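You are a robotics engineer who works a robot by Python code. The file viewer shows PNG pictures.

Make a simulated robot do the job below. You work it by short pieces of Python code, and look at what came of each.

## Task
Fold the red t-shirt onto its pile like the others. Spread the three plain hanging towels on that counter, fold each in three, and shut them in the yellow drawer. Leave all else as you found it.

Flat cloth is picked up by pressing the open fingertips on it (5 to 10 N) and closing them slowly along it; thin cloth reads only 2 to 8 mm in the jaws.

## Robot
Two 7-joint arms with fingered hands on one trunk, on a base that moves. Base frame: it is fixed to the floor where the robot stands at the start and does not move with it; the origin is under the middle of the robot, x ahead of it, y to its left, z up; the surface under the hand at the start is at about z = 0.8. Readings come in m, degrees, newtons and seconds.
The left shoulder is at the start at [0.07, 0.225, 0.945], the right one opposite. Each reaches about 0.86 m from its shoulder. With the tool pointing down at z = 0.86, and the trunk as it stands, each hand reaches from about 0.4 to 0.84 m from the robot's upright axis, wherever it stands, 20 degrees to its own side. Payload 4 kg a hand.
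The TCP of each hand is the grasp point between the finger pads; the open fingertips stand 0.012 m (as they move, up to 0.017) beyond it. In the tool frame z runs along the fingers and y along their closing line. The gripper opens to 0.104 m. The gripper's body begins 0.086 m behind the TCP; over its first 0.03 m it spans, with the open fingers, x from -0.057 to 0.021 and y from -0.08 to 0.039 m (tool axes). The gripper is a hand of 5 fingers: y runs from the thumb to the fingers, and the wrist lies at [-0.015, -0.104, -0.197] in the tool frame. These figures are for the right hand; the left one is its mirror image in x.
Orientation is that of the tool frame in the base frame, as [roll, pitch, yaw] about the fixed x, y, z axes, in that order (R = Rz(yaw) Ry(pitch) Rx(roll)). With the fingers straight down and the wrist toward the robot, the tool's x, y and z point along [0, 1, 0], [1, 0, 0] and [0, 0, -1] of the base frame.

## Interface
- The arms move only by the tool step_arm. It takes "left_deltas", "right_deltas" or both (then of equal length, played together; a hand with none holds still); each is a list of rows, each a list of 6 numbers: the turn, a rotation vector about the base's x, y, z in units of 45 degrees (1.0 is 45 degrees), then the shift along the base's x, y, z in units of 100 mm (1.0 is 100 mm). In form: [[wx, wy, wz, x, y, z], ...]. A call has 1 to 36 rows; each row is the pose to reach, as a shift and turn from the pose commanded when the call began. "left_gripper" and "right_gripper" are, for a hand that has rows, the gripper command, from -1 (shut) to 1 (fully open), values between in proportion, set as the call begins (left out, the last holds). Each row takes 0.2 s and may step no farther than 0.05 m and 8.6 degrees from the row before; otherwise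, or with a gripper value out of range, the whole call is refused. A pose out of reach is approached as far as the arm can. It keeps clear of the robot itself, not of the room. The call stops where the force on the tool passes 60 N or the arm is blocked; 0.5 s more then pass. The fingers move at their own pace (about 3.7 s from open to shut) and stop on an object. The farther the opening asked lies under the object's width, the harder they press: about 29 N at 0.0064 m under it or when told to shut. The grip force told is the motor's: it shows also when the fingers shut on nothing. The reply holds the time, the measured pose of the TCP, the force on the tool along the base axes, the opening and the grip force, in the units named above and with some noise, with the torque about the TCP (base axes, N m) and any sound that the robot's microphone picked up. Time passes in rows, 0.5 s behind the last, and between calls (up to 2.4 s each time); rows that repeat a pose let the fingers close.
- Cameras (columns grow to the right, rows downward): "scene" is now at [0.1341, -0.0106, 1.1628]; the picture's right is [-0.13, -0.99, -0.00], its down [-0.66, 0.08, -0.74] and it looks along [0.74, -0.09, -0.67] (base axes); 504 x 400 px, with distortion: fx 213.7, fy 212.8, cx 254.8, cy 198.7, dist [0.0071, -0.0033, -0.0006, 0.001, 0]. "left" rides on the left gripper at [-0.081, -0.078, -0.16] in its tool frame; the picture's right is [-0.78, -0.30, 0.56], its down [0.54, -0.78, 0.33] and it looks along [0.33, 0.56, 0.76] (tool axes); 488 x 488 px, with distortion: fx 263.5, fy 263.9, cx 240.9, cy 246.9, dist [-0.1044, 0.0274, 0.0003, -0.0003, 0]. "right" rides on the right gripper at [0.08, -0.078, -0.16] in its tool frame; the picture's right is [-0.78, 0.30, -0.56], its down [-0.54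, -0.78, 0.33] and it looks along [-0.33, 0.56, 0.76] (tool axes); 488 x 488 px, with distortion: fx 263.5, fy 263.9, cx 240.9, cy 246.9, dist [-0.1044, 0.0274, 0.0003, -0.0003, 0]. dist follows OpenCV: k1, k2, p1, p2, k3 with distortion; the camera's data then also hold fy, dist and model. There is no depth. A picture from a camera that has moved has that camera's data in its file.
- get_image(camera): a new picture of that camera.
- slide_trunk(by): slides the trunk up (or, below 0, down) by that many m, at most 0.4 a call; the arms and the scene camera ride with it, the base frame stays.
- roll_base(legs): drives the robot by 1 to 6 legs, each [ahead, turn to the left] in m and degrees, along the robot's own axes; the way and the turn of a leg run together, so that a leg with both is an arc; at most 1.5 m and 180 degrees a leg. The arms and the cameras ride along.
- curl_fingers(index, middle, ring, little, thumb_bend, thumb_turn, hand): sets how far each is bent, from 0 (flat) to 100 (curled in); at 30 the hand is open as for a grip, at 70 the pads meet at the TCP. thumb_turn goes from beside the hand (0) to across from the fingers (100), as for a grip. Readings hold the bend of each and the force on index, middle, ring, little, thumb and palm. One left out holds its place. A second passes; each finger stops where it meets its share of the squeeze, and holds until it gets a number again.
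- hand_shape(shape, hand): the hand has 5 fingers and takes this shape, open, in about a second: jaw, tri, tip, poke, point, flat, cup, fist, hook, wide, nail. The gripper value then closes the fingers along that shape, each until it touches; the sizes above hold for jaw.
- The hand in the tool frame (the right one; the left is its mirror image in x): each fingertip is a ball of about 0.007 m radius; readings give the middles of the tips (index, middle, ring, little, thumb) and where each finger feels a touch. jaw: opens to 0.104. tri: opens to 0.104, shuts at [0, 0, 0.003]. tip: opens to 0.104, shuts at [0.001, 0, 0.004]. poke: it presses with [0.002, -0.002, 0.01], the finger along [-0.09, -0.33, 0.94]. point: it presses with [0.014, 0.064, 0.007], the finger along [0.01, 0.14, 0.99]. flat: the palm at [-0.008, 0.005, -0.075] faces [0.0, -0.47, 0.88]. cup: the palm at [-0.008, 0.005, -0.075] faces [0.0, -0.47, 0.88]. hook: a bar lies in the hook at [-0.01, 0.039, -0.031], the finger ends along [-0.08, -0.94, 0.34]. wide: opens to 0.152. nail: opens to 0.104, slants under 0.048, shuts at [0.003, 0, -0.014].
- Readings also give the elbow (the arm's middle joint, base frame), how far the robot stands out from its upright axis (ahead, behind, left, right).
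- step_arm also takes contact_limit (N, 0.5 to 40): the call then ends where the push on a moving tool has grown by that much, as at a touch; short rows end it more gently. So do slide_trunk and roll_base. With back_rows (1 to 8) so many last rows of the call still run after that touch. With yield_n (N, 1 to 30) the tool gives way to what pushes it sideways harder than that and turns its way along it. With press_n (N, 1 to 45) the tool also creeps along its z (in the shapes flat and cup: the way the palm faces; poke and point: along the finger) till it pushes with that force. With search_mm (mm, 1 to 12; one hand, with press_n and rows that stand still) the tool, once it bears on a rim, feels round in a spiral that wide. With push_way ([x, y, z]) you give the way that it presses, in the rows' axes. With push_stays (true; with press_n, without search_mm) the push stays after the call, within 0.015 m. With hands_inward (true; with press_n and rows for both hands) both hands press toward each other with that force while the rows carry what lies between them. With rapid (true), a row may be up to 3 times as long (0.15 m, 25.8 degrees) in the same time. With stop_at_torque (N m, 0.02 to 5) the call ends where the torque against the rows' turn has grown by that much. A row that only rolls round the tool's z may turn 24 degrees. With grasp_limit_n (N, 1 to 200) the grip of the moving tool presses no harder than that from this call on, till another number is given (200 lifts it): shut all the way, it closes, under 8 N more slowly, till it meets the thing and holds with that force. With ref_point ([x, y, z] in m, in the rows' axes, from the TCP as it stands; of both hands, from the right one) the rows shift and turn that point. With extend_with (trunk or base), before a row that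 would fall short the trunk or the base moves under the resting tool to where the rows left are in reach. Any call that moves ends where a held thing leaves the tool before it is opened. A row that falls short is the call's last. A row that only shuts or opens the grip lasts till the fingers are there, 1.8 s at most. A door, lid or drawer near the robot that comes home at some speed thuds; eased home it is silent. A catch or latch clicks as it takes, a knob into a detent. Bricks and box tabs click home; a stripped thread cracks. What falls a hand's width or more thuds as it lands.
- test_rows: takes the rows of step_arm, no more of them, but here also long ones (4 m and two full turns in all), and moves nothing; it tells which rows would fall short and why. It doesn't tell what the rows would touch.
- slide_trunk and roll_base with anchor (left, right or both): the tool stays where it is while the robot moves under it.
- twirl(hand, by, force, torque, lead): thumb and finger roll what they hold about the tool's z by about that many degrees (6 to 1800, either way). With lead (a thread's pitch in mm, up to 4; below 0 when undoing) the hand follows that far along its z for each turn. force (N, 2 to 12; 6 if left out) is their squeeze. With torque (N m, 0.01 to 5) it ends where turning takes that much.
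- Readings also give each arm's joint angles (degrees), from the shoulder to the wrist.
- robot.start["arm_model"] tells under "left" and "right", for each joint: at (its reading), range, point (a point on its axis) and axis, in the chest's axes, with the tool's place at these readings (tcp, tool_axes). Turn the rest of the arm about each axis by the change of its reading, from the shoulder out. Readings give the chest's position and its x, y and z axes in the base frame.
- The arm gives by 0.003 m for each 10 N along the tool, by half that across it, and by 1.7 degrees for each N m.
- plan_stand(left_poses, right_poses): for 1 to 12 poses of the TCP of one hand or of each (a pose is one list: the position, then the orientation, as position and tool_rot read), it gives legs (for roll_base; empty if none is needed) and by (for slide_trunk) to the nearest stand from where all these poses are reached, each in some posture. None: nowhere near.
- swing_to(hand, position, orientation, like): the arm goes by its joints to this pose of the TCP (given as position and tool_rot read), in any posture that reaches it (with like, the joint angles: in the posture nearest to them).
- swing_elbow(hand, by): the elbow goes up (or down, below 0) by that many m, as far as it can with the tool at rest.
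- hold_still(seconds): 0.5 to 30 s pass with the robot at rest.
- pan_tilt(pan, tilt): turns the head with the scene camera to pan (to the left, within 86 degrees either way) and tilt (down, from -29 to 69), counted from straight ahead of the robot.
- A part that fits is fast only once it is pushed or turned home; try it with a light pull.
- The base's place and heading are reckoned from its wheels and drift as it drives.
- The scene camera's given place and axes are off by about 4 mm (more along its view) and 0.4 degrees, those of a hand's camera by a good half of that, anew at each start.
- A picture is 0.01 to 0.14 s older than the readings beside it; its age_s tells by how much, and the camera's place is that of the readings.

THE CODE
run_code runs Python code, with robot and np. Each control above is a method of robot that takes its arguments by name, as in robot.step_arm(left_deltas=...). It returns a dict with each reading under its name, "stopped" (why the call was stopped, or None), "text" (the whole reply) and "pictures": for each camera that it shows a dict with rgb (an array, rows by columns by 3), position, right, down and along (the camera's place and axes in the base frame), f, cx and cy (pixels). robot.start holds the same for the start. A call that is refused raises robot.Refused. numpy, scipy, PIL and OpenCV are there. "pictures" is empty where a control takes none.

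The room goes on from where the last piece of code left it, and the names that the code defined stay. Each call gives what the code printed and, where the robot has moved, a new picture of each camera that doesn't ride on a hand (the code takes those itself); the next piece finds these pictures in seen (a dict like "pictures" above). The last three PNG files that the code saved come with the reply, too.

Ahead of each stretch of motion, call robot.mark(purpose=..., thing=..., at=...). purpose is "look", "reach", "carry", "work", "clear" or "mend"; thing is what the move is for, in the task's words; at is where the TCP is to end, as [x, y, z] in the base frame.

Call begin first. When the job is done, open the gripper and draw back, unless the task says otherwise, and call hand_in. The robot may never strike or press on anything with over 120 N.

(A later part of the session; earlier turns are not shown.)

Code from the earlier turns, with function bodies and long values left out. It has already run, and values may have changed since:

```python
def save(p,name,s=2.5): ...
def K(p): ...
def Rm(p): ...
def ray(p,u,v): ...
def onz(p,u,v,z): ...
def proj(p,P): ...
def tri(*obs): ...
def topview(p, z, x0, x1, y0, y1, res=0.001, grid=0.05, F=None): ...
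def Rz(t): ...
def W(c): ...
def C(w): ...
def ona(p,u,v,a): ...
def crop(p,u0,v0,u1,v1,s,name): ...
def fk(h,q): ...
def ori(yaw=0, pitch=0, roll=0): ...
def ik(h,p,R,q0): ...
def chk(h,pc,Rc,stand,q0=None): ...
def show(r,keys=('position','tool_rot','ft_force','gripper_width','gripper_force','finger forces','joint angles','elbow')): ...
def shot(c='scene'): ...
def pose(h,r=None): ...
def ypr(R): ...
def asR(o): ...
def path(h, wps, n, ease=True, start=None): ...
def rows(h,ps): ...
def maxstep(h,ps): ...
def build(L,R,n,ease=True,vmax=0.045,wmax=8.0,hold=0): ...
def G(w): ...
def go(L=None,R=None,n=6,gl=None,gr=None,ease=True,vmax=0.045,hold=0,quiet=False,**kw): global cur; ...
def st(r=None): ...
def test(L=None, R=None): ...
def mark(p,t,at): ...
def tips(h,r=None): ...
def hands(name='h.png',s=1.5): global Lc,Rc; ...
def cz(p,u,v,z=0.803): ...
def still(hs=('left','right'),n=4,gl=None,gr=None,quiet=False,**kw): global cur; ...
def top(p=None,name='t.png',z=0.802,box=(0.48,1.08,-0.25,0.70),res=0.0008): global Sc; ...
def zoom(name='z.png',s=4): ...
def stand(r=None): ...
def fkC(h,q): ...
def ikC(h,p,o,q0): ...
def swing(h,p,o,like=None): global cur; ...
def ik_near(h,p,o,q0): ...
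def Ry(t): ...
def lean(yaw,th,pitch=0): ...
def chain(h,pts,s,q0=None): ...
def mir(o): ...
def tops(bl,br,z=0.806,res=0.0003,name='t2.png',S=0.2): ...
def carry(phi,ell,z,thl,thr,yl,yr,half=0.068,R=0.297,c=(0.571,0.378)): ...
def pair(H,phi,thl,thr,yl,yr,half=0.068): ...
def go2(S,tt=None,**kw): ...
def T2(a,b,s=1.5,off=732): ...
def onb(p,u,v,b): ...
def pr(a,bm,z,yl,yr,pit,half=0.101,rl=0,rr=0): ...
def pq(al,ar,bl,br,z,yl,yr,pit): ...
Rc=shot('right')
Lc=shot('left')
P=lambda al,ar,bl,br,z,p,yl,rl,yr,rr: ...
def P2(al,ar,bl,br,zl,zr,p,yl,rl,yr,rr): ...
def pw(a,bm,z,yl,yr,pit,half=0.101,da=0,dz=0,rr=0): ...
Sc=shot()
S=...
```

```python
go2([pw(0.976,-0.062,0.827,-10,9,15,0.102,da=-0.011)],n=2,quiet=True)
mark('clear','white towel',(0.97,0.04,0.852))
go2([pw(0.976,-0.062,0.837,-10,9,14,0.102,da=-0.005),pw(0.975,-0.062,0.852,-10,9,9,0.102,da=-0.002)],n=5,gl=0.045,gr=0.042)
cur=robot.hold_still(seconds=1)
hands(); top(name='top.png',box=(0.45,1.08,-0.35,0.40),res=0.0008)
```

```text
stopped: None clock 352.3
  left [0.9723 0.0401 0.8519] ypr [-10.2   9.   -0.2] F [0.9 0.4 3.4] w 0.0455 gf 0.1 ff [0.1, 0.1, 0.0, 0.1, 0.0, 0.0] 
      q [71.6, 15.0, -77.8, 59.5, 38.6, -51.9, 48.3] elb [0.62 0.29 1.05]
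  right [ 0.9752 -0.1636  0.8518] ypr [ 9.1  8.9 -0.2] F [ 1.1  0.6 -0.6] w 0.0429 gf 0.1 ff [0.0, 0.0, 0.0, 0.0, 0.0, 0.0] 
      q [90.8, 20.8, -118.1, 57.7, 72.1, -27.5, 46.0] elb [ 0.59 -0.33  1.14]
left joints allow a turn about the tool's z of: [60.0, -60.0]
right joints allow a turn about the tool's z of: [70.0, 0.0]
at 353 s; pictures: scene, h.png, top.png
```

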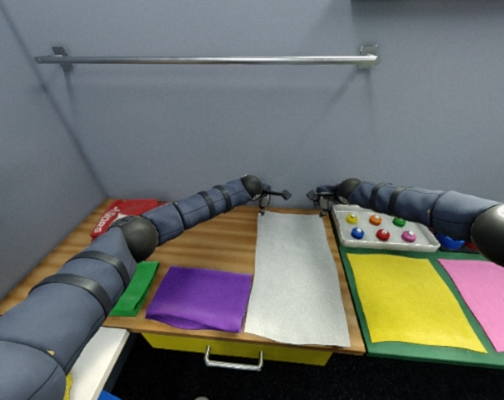

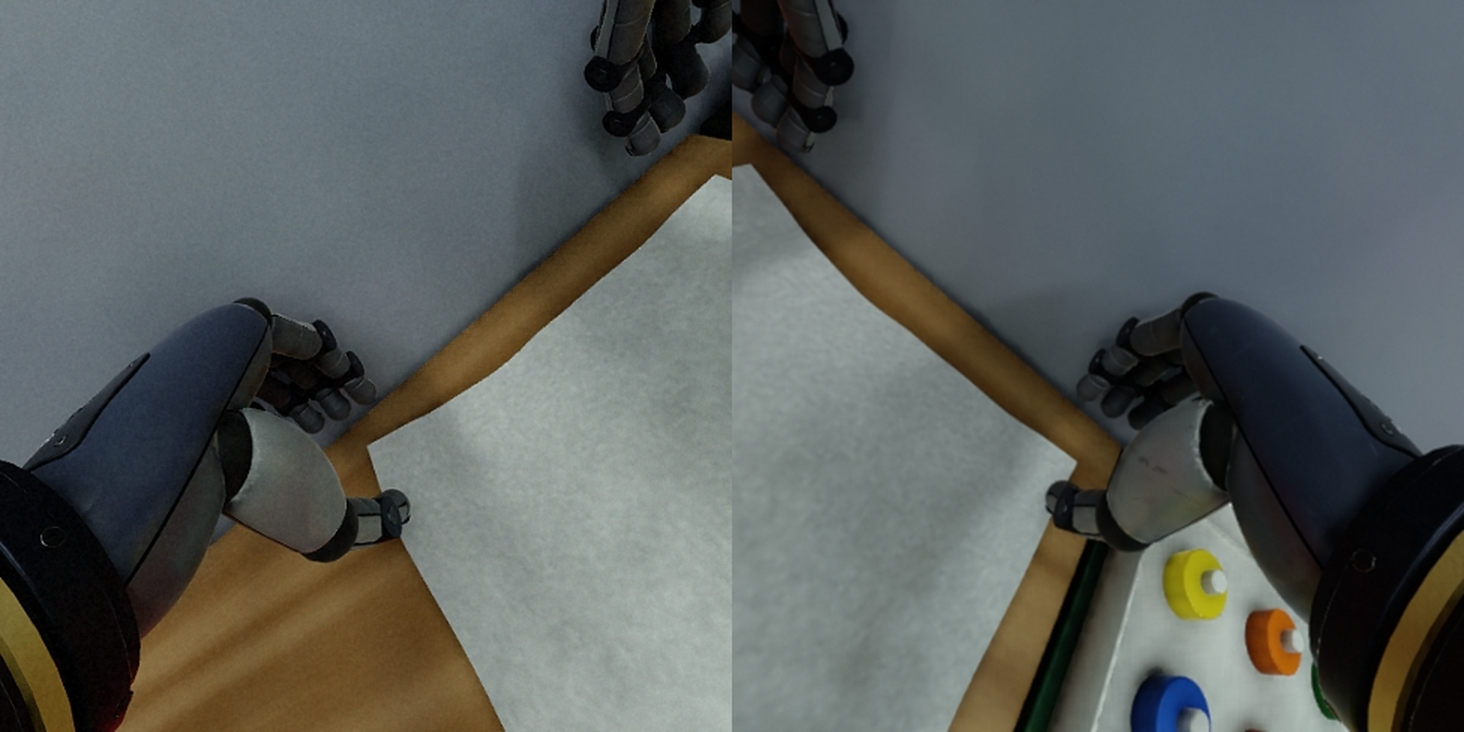

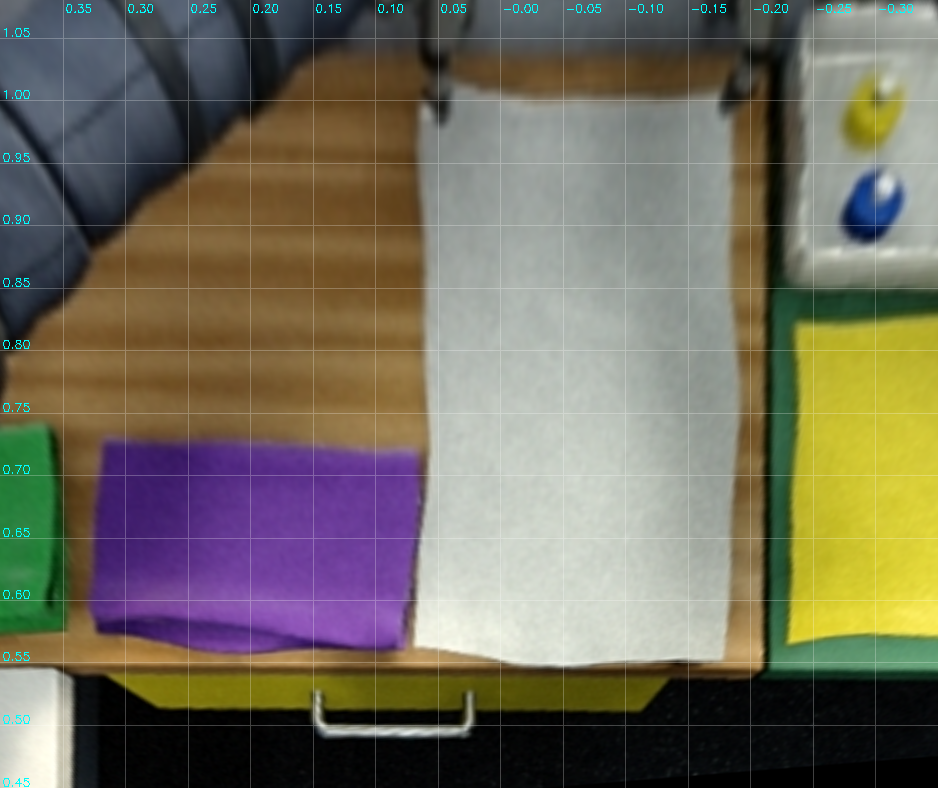

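```python
print(T2((367,446),(751,164)), T2((715,175),(1077,461)), cz(Lc,367/1.5,446/1.5,0.807), cz(Rc,(1077-732)/1.5,461/1.5,0.807), cz(Lc,600/1.5,280/1.5,0.807))
print('wall',cz(Lc,500/1.5,298/1.5,0.8025),cz(Rc,(1000-732)/1.5,343/1.5,0.8025))
print('tray rim',[cz(Rc,(1137-732)/1.5,575/1.5,z) for z in (0.825,0.837)],'wood edge',cz(Rc,(1070-732)/1.5,590/1.5,0.8025))
test(L=[((0.978,0.04,0.83),ori(-10,1)),((0.978,0.04,0.8128),ori(-10,1))],R=[((0.978,-0.16,0.83),ori(8,1)),((0.978,-0.16,0.8128),ori(8,1))])
```

```text
(array([1.006, 0.059, 0.81 ]), [0.0015, 0.0015]) (array([ 0.988, -0.179,  0.814]), [0.0013, 0.0013]) [1.0061 0.0595 0.807 ] [ 0.9949 -0.1826  0.807 ] [ 0.989  -0.1044  0.807 ]
wall [ 1.031  -0.0639  0.8025] [ 1.0319 -0.1023  0.8025]
tray rim [array([ 0.9479, -0.2342,  0.825 ]), array([ 0.9419, -0.2248,  0.837 ])] wood edge [ 0.9301 -0.2117  0.8025]
every row is in reach
left fingertips at the last pose, as now bent (base frame): [[0.937, -0.37, 0.81], [0.946, -0.356, 0.81], [0.955, -0.343, 0.814], [0.965, -0.33, 0.826], [0.889, -0.332, 0.81]]
right fingertips at the last pose, as now bent (base frame): [[0.864, -0.534, 0.81], [0.859, -0.551, 0.81], [0.856, -0.566, 0.813], [0.854, -0.581, 0.826], [0.807, -0.525, 0.81]]
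at 353 s; pictures: scene
```

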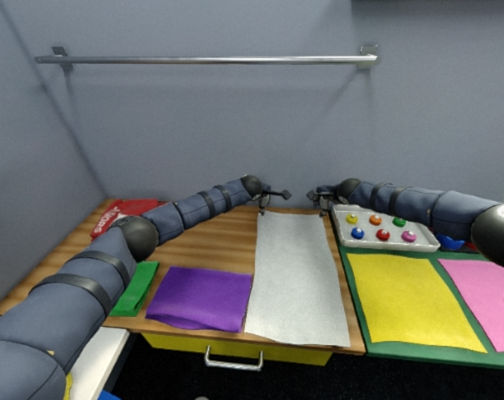

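```python
mark('reach','white towel',(0.977,0.041,0.813))
go2([pq(0.974,0.971,0.041,-0.161,0.838,-10,8,4),pq(0.977,0.970,0.041,-0.161,0.8135,-10,8,1)],n=5,gl=0.032,gr=0.032,quiet=True)
still(n=7,gl=0,gr=0,press_n=6)
hands('h0.png')
mark('work','white towel',(0.755,0.04,0.836))
go2([pq(0.970,0.964,0.041,-0.161,0.835,-10,8,2),pq(0.943,0.938,0.041,-0.161,0.868,-10,8,8),pq(0.876,0.872,0.040,-0.162,0.905,-11,9,25)],tt=[0.22,0.55,1],n=9,quiet=True)
cur=robot.slide_trunk(by=0.10,anchor='both'); st(); print(stand())
hands(); top(name='top.png',box=(0.45,1.08,-0.35,0.40),res=0.0008)
```

```text
stopped: None clock 357.8
  left [0.976  0.041  0.8155] ypr [-10.    1.3   0.1] F [ 1.1 -1.9  6.1] w 0.0 gf 28.9 ff [0.1, 0.0, 0.1, 0.1, 0.0, 0.0] 
      q [71.3, 7.7, -76.4, 43.4, 47.6, -51.3, 36.7] elb [0.62 0.25 1.05]
  right [ 0.9688 -0.1612  0.8148] ypr [7.9 1.4 0.1] F [-0.5 -0.9  5.8] w 0.0 gf 28.7 ff [0.1, 0.1, 0.0, 0.0, 0.1, 0.1] 
      q [85.2, 16.0, -113.6, 46.6, 84.6, -33.5, 30.7] elb [ 0.59 -0.3   1.12]
left joints allow a turn about the tool's z of: [30.0, -40.0]
right joints allow a turn about the tool's z of: [60.0, -10.0]
stopped: None clock 362.1
  left [0.8776 0.0401 0.9017] ypr [-11.   24.7  -0.2] F [ 2.1 -2.7  3.7] w 0.0 gf 28.9 ff [0.0, 0.0, 0.0, 0.1, 0.1, 0.1] 
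      q [56.6, 27.5, -81.5, 90.3, -0.1, -55.7, 78.9] elb [0.57 0.36 1.09]
  right [ 0.8727 -0.1625  0.899 ] ypr [ 8.9 24.8  0. ] F [ 1.2  0.8 -0.8] w 0.0 gf 29.0 ff [0.0, 0.0, 0.0, 0.0, 0.0, 0.0] 
      q [76.2, 39.3, -109.2, 92.0, -0.6, -40.1, 99.5] elb [ 0.52 -0.42  1.18]
(np.float64(0.22106699153178946), np.float64(0.0210932514109068), np.float64(-3.33174117082812), np.float64(1.2495))
at 362 s; pictures: scene, h0.png, h.png, top.png
```

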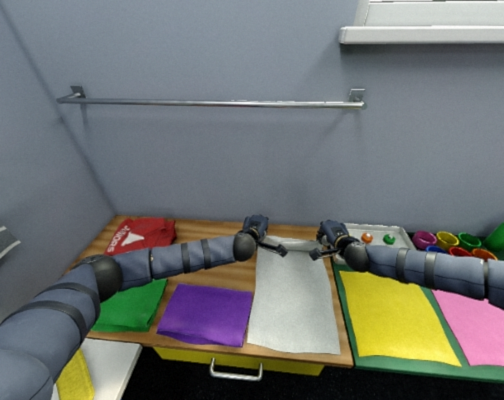

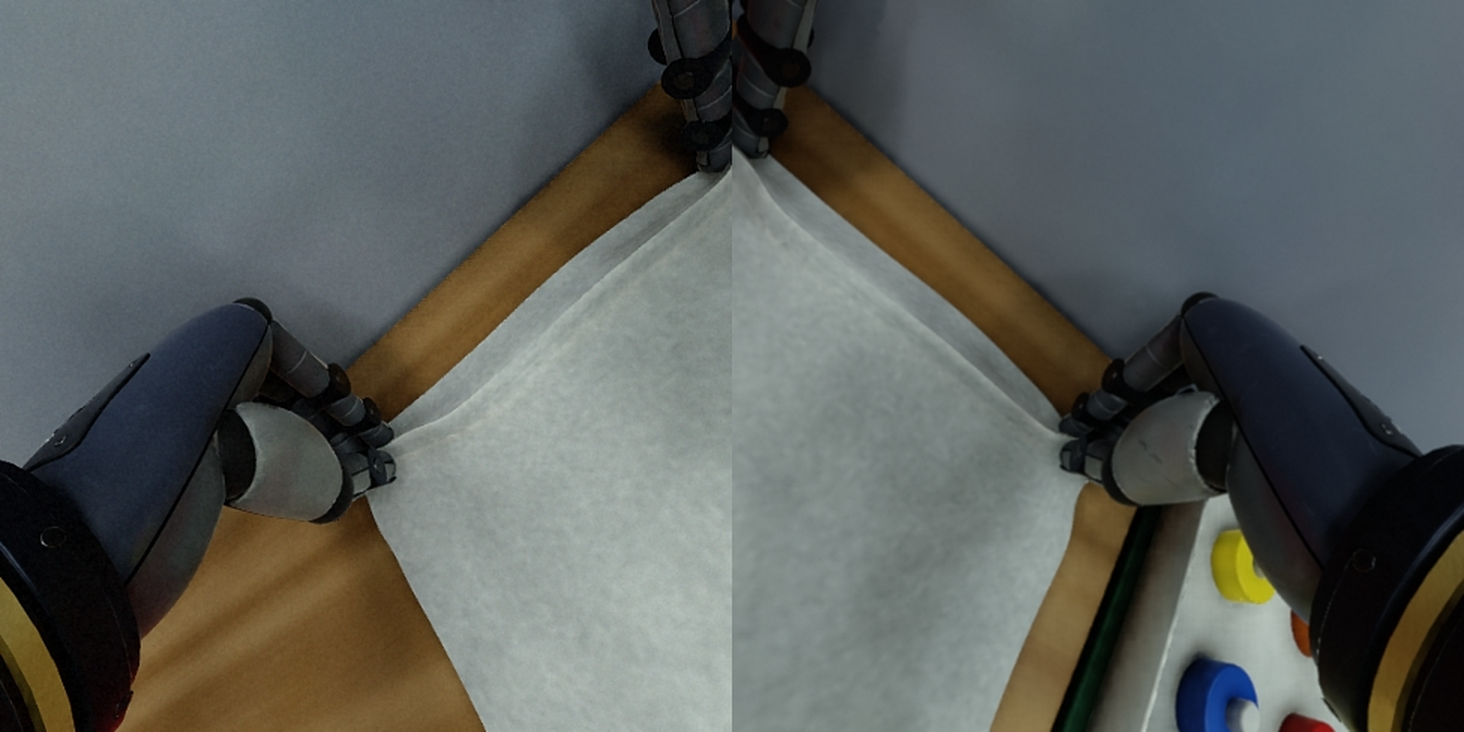

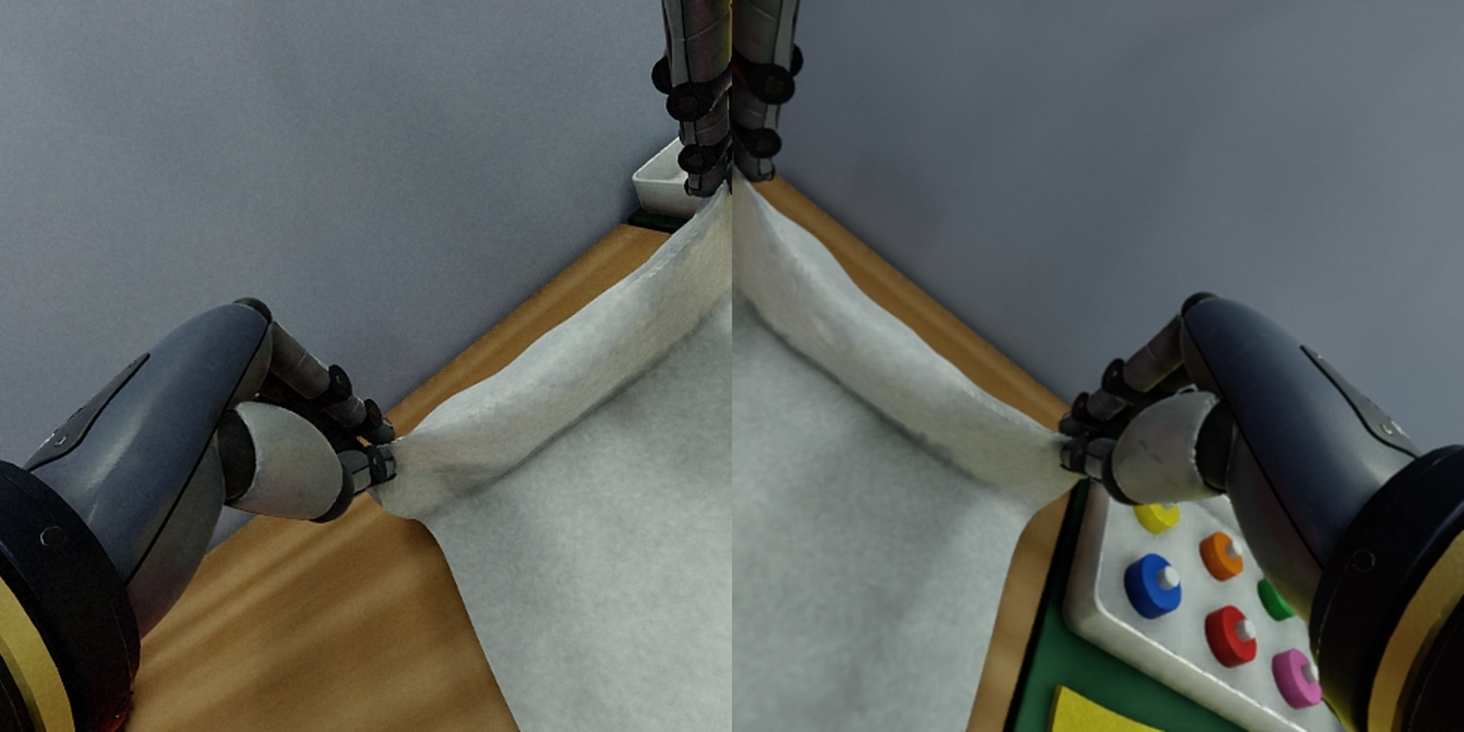

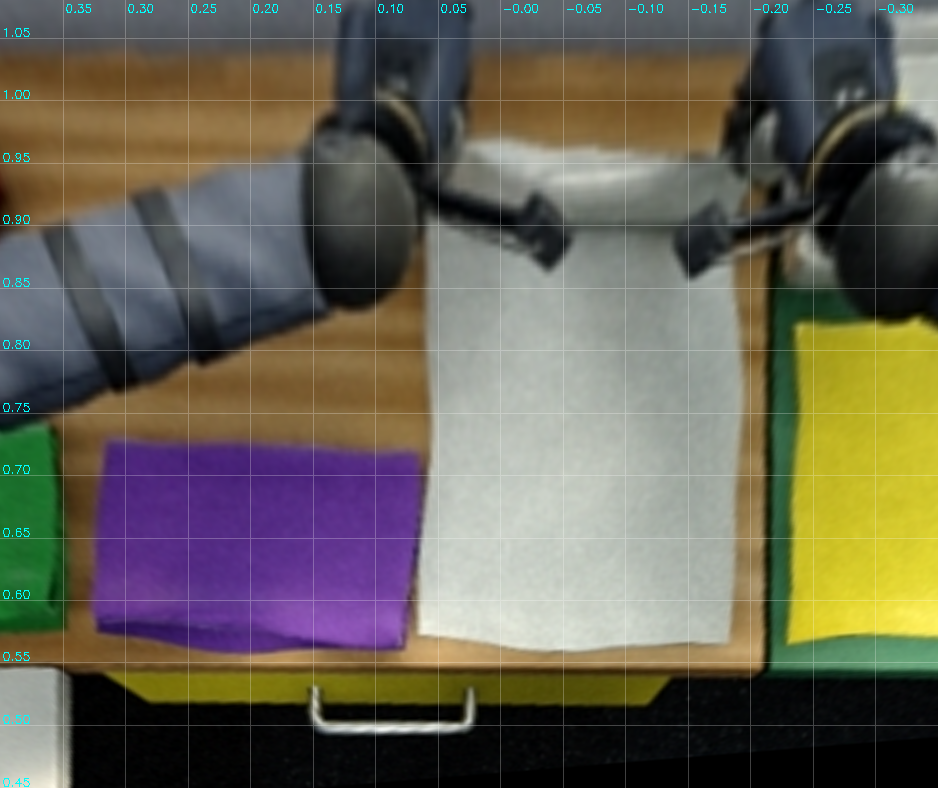

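```python
go2([pq(0.822,0.818,0.038,-0.164,0.878,-12,11,42),pq(0.787,0.783,0.037,-0.165,0.850,-12,12,50),pq(0.768,0.764,0.037,-0.165,0.840,-12,12,52)],tt=[0.45,0.82,1],n=9)
hands(); top(name='top.png',box=(0.5,1.0,-0.30,0.2),res=0.0006)
```

```text
stopped: None clock 365.1
  left [0.7671 0.0367 0.8409] ypr [-12.   52.    0.1] F [0.8 0.4 3.9] w 0.0 gf 29.1 ff [0.0, 0.0, 0.0, 0.1, 0.1, 0.0] 
      q [32.2, 28.7, -86.1, 93.0, -62.0, -64.8, 110.7] elb [0.47 0.37 1.  ]
  right [ 0.7635 -0.1642  0.841 ] ypr [12.1 52.  -0.1] F [ 1.3  2.1 -1.6] w 0.0 gf 29.1 ff [0.0, 0.1, 0.0, 0.0, 0.0, 0.0] 
      q [46.0, 45.3, -103.1, 95.5, -65.9, -60.6, 132.1] elb [ 0.44 -0.44  1.08]
left joints allow a turn about the tool's z of: [120.0, -120.0]
right joints allow a turn about the tool's z of: [180.0, -120.0]
at 365 s; pictures: scene, h.png, top.png
```

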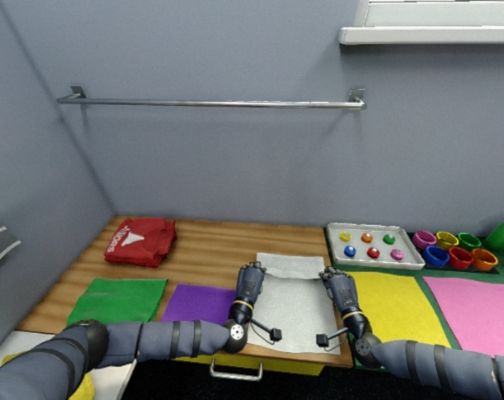

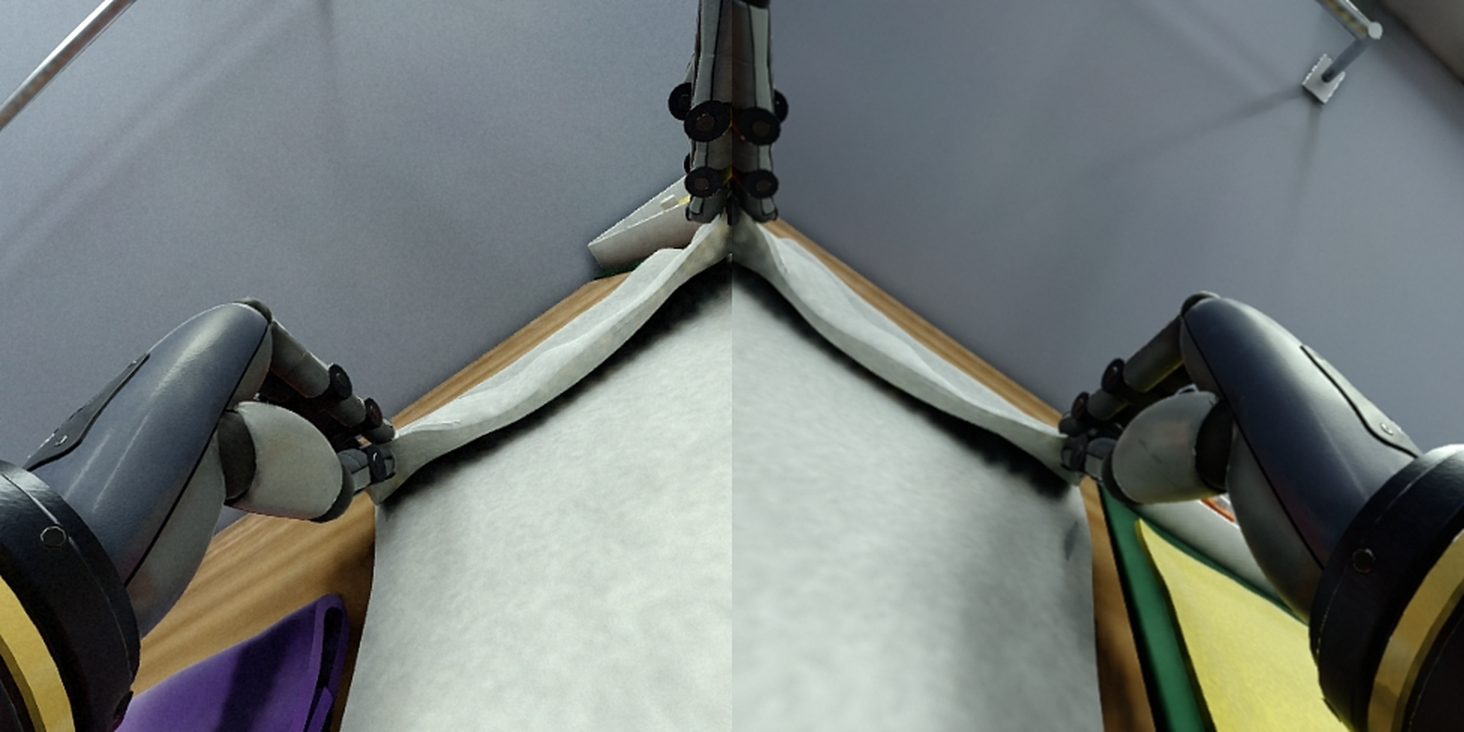

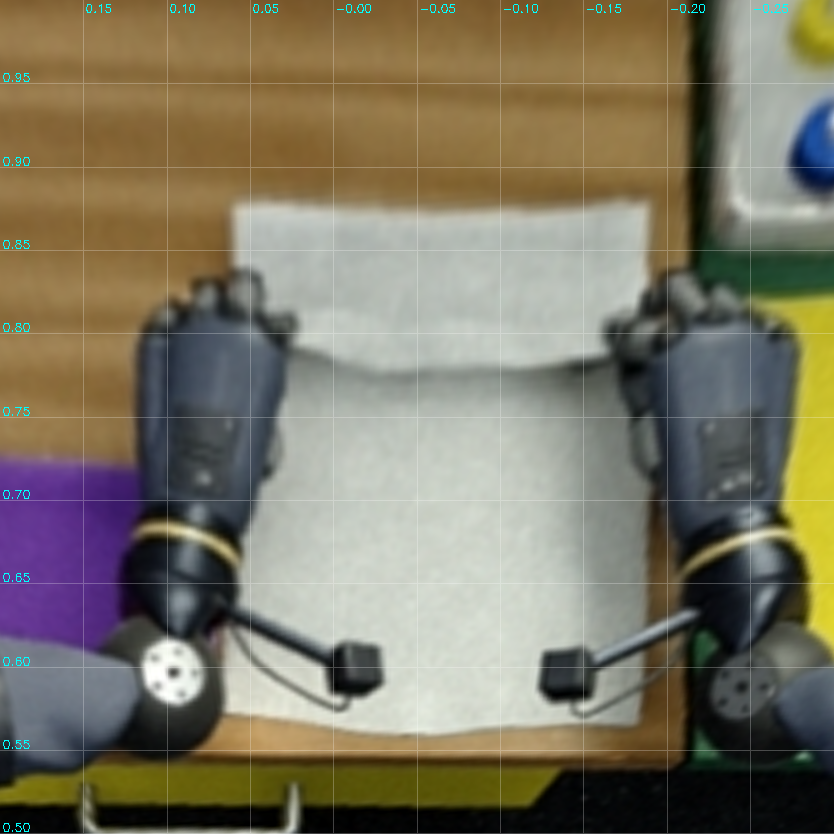

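```python
mark('clear','white towel',(0.77,0.037,0.895))
go2([pq(0.753,0.749,0.038,-0.166,0.846,-12,12,52),pq(0.738,0.734,0.038,-0.166,0.864,-12,12,45),pq(0.768,0.765,0.038,-0.166,0.895,-11,11,25)],n=8,gl=0.03,gr=0.03)
hands(); top(name='top.png',box=(0.5,1.0,-0.30,0.2),res=0.0006)
```

```text
stopped: None clock 367.4
  left [0.7679 0.0378 0.8951] ypr [-11.2  24.8  -0.3] F [2.1 0.8 3. ] w 0.032 gf 0.1 ff [0.0, 0.1, 0.0, 0.0, 0.0, 0.0] 
      q [44.6, 32.1, -78.9, 110.8, -10.4, -69.7, 79.3] elb [0.52 0.39 1.05]
  right [ 0.7651 -0.1654  0.8949] ypr [10.9 24.7  0.2] F [ 1.1  0.5 -0.1] w 0.032 gf 0.1 ff [0.0, 0.0, 0.1, 0.1, 0.0, 0.1] 
      q [67.4, 51.5, -105.0, 113.6, -9.5, -50.0, 97.4] elb [ 0.46 -0.47  1.16]
left joints allow a turn about the tool's z of: [90.0, -90.0]
right joints allow a turn about the tool's z of: [120.0, -320.0]
at 367 s; pictures: scene, h.png, top.png
```

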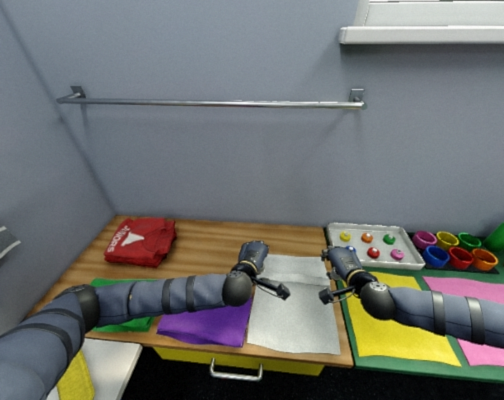

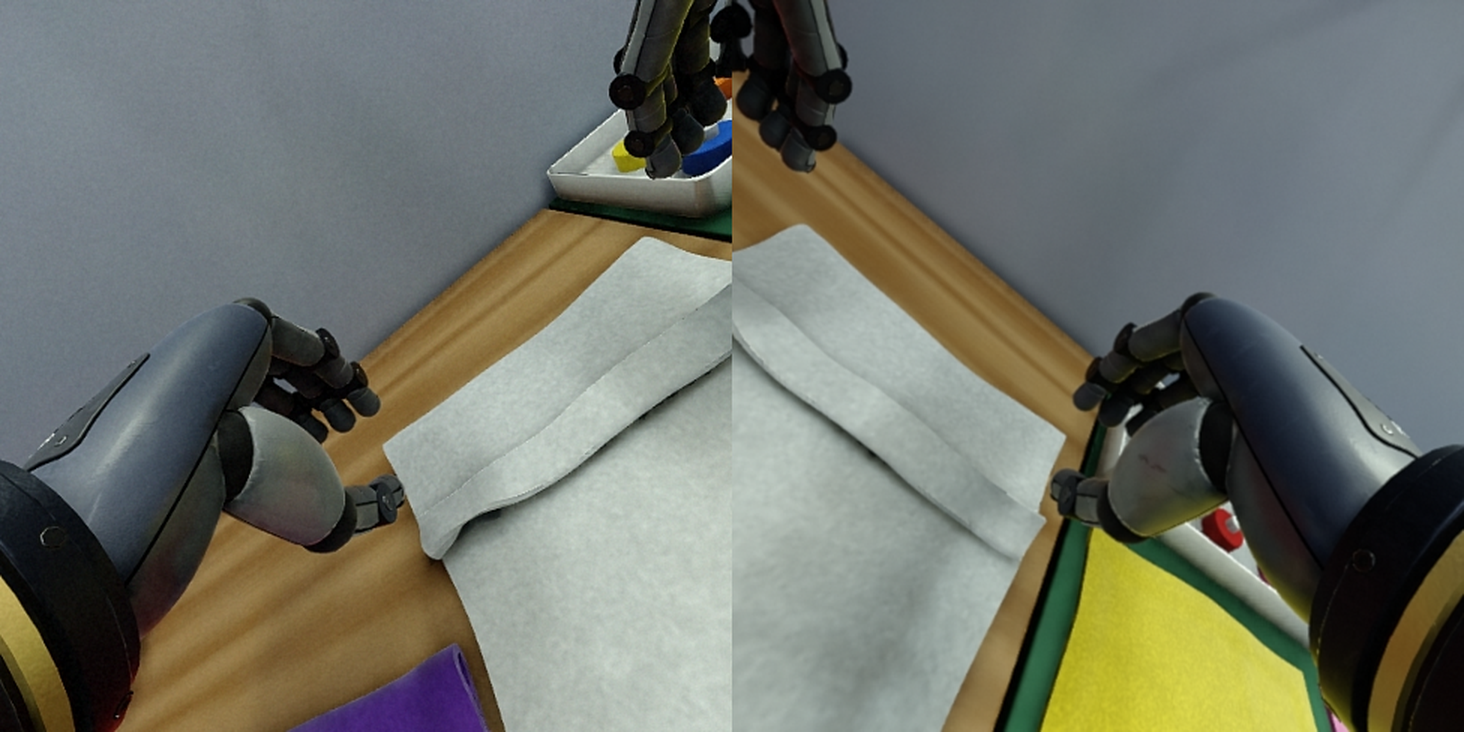

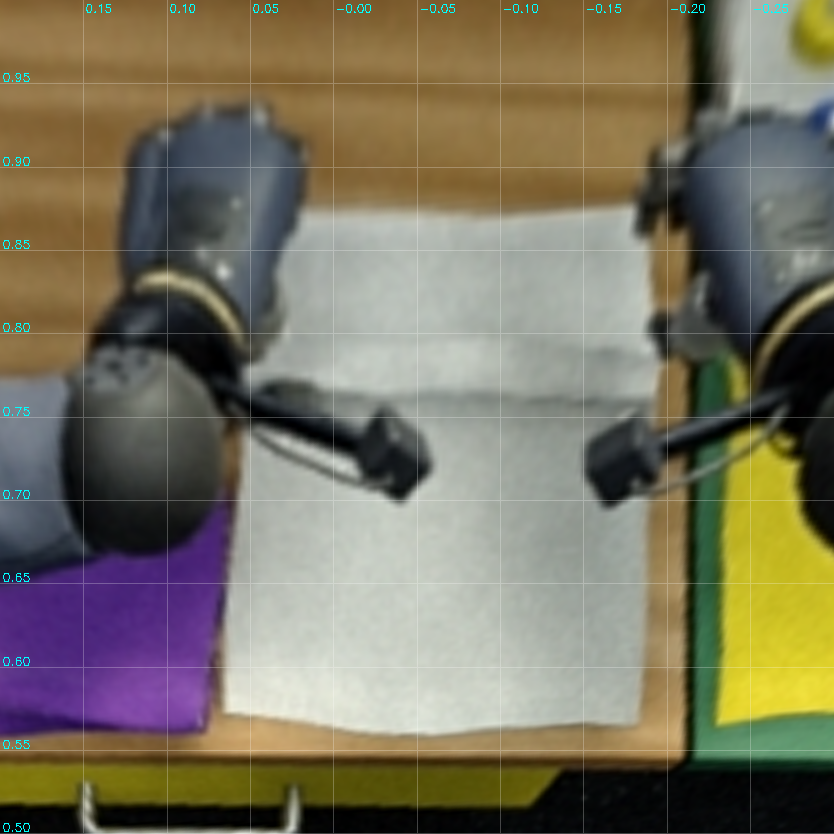

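```python
cl=T2((383,446),(803,224)); cr=T2((645,237),(1065,435)); print(cl,cr)
mark('reach','white towel',(0.845,0.04,0.816))
go2([pq(0.822,0.82,0.039,-0.162,0.885,-11,10,5),pq(0.846,0.846,0.040,-0.158,0.848,-12,9,-9)],n=7,gl=0.048,gr=0.048)
hands(); print(tips('right').round(3))
```

```text
(array([0.845, 0.057, 0.829]), [0.0011, 0.0011]) (array([ 0.844, -0.178,  0.828]), [0.0014, 0.0014])
stopped: None clock 369.3
  left [0.8468 0.0399 0.8486] ypr [-11.8  -8.9   0.3] F [ 1.9 -1.4  2.5] w 0.0475 gf 0.1 ff [0.1, 0.0, 0.1, 0.1, 0.0, 0.1] 
      q [59.6, 18.3, -74.8, 72.5, 40.5, -66.0, 48.1] elb [0.59 0.31 1.09]
  right [ 0.846  -0.1588  0.848 ] ypr [ 8.9 -8.7 -0.4] F [ 0.7  1.1 -0.8] w 0.0475 gf 0.1 ff [0.0, 0.0, 0.1, 0.2, 0.1, 0.0] 
      q [84.3, 27.1, -116.6, 74.6, 66.8, -40.1, 52.7] elb [ 0.57 -0.36  1.21]
left joints allow a turn about the tool's z of: [80.0, -80.0]
right joints allow a turn about the tool's z of: [100.0, -70.0]
[[ 0.874 -0.147  0.839]
 [ 0.877 -0.165  0.84 ]
 [ 0.881 -0.181  0.843]
 [ 0.886 -0.195  0.855]
 [ 0.815 -0.163  0.849]]
at 369 s; pictures: scene, h.png
```

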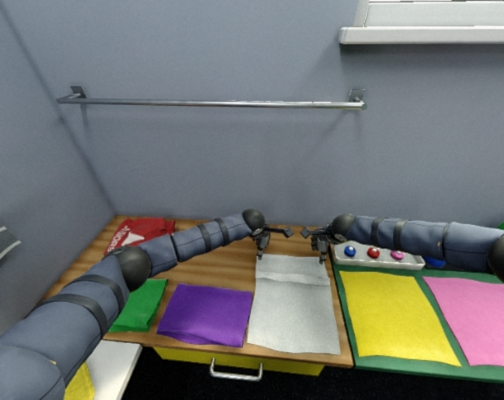

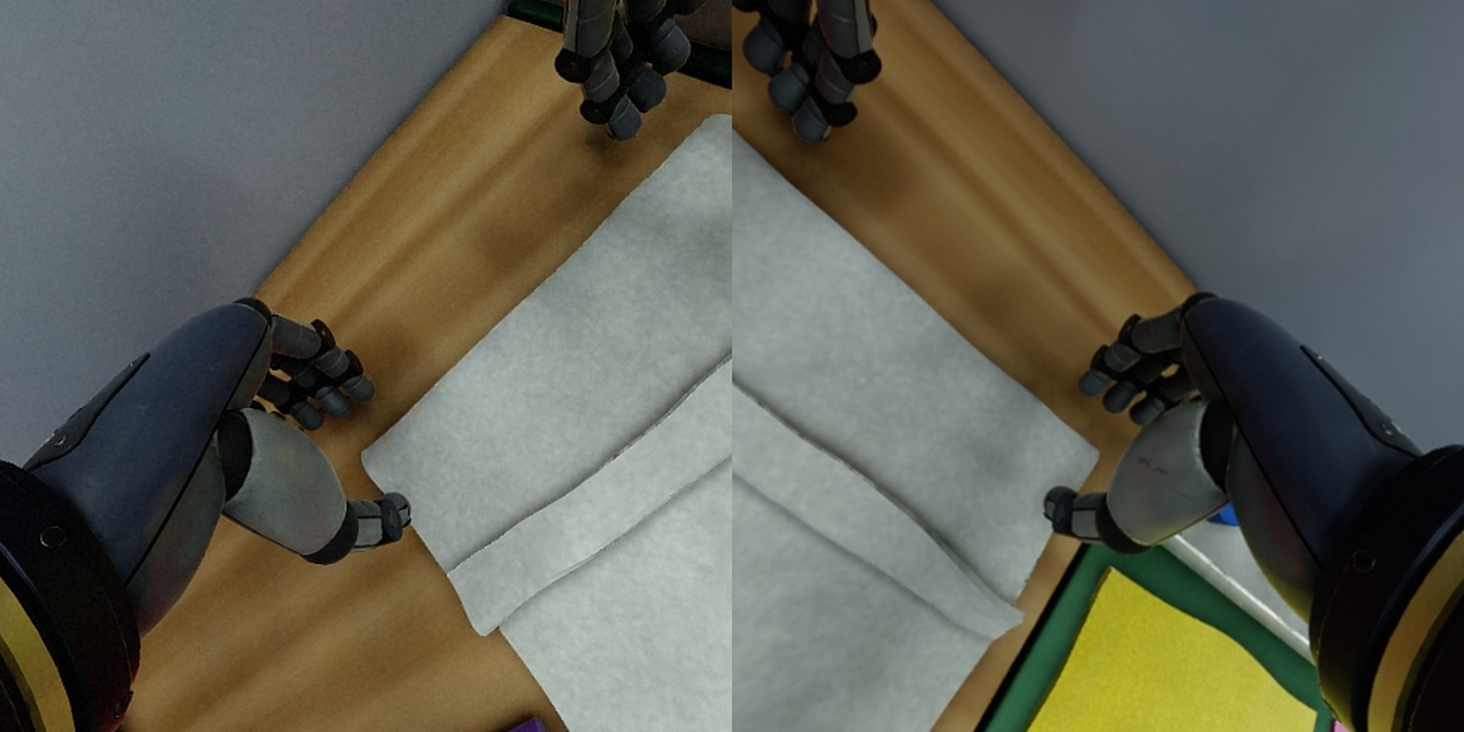

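```python
go2([pq(0.844,0.844,0.040,-0.159,0.8205,-12,9,-9)],n=3,quiet=True)
go2([pq(0.843,0.843,0.040,-0.159,0.8162,-12,9,-9)],n=9,gl=0,gr=0,ease=False)
mark('work','white towel',(0.585,0.042,0.837))
go2([pq(0.832,0.832,0.040,-0.159,0.85,-12,9,-3),pq(0.796,0.796,0.040,-0.159,0.892,-12,9,6),pq(0.722,0.722,0.040,-0.159,0.922,-12,10,18)],n=9)
hands(); top(name='top.png',box=(0.5,1.0,-0.30,0.2),res=0.0006)
```

```text
stopped: None clock 374.8
  left [0.8431 0.0396 0.8189] ypr [-11.8  -8.9   0.4] F [ 0.7 -0.   5.6] w 0.0 gf 28.8 ff [0.0, 0.0, 0.1, 0.0, 0.1, 0.0] 
      q [57.2, 17.2, -75.5, 69.7, 38.3, -63.0, 48.3] elb [0.58 0.3  1.08]
  right [ 0.8433 -0.1591  0.8181] ypr [ 8.8 -8.9  0.2] F [1.  1.2 2.9] w 0.0 gf 29.3 ff [0.0, 0.1, 0.1, 0.0, 0.0, 0.1] 
      q [81.3, 25.6, -117.8, 71.2, 66.3, -36.9, 53.0] elb [ 0.57 -0.35  1.19]
left joints allow a turn about the tool's z of: [70.0, -70.0]
right joints allow a turn about the tool's z of: [90.0, -10.0]
stopped: None clock 377.2
  left [0.7218 0.0399 0.9198] ypr [-11.9  17.5  -0.3] F [ 2.  -0.8  0.2] w 0.0 gf 29.1 ff [0.0, 0.0, 0.0, 0.0, 0.1, 0.0] 
      q [47.6, 33.7, -79.1, 120.7, 0.6, -79.3, 76.1] elb [0.53 0.4  1.06]
  right [ 0.7224 -0.1596  0.9199] ypr [ 9.8 18.   0. ] F [ 1.5  2.2 -1.9] w 0.0 gf 29.1 ff [0.0, 0.0, 0.1, 0.0, 0.1, 0.1] 
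      q [77.2, 52.9, -111.7, 123.7, 3.2, -57.2, 94.3] elb [ 0.47 -0.47  1.2 ]
left joints allow a turn about the tool's z of: [80.0, -70.0]
right joints allow a turn about the tool's z of: [100.0, -330.0]
at 377 s; pictures: scene, h.png, top.png
```

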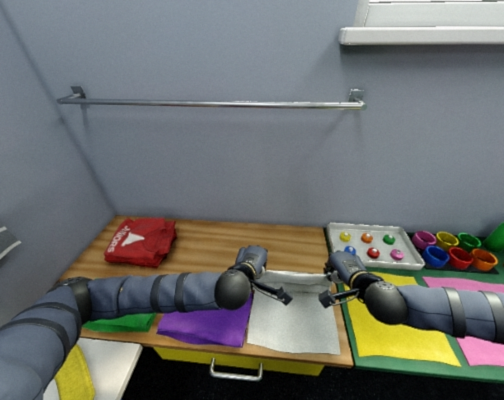

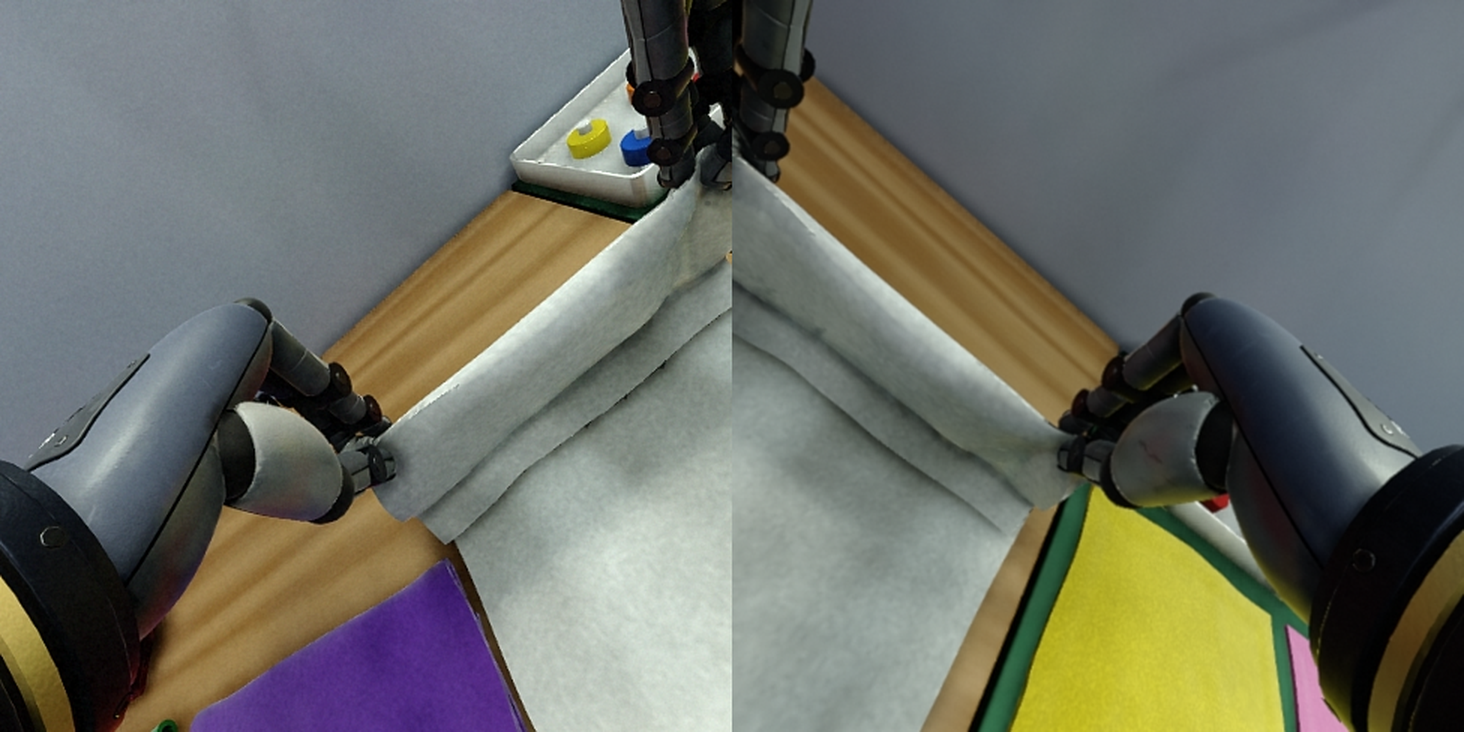

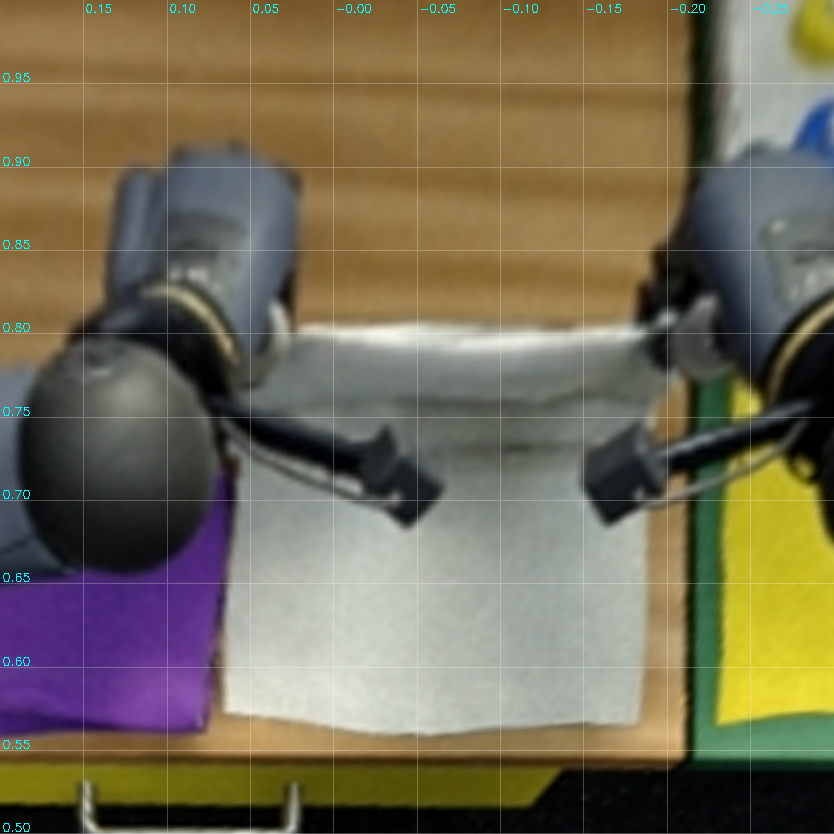

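```python
S=[pq(0.667,0.665,0.040,-0.159,0.908,-12,11,26),pq(0.618,0.614,0.041,-0.158,0.875,-13,12,34),pq(0.584,0.579,0.041,-0.158,0.837,-14,13,42)]
a=build([((i+1)/3,*x[0]) for i,x in enumerate(S)],[((i+1)/3,*x[1]) for i,x in enumerate(S)],9)
t=robot.test_rows(**a)['text']; print(t)
if 'every row is in reach' in t:
    go2(S,n=9)
    hands(); top(name='top.png',box=(0.45,0.85,-0.30,0.2),res=0.0005)
```

```text
every row is in reach
left fingertips at the last pose, as now bent (base frame): [[0.555, -0.203, 0.837], [0.564, -0.187, 0.836], [0.57, -0.171, 0.836], [0.574, -0.154, 0.847], [0.548, -0.19, 0.828]]
right fingertips at the last pose, as now bent (base frame): [[0.478, -0.367, 0.837], [0.473, -0.385, 0.836], [0.465, -0.4, 0.837], [0.456, -0.413, 0.848], [0.467, -0.37, 0.829]]
stopped: None clock 379.7
  left [0.5842 0.0409 0.8367] ypr [-13.8  42.1   0.4] F [ 0.7 -1.   2.3] w 0.0 gf 28.8 ff [0.1, 0.1, 0.0, 0.1, 0.0, 0.0] 
      q [24.7, 33.9, -101.5, 116.2, -61.7, -84.1, 99.5] elb [0.43 0.4  0.99]
  right [ 0.5782 -0.1585  0.8366] ypr [12.9 41.6 -0.3] F [ 1.6  0.7 -2. ] w 0.0 gf 29.2 ff [0.0, 0.0, 0.0, 0.0, 0.1, 0.0] 
      q [43.7, 54.2, -122.5, 121.0, -65.5, -78.3, 119.9] elb [ 0.4  -0.47  1.09]
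left joints allow a turn about the tool's z of: [210.0, -140.0]
right joints allow a turn about the tool's z of: [180.0, -100.0]
at 380 s; pictures: scene, h.png, top.png
```

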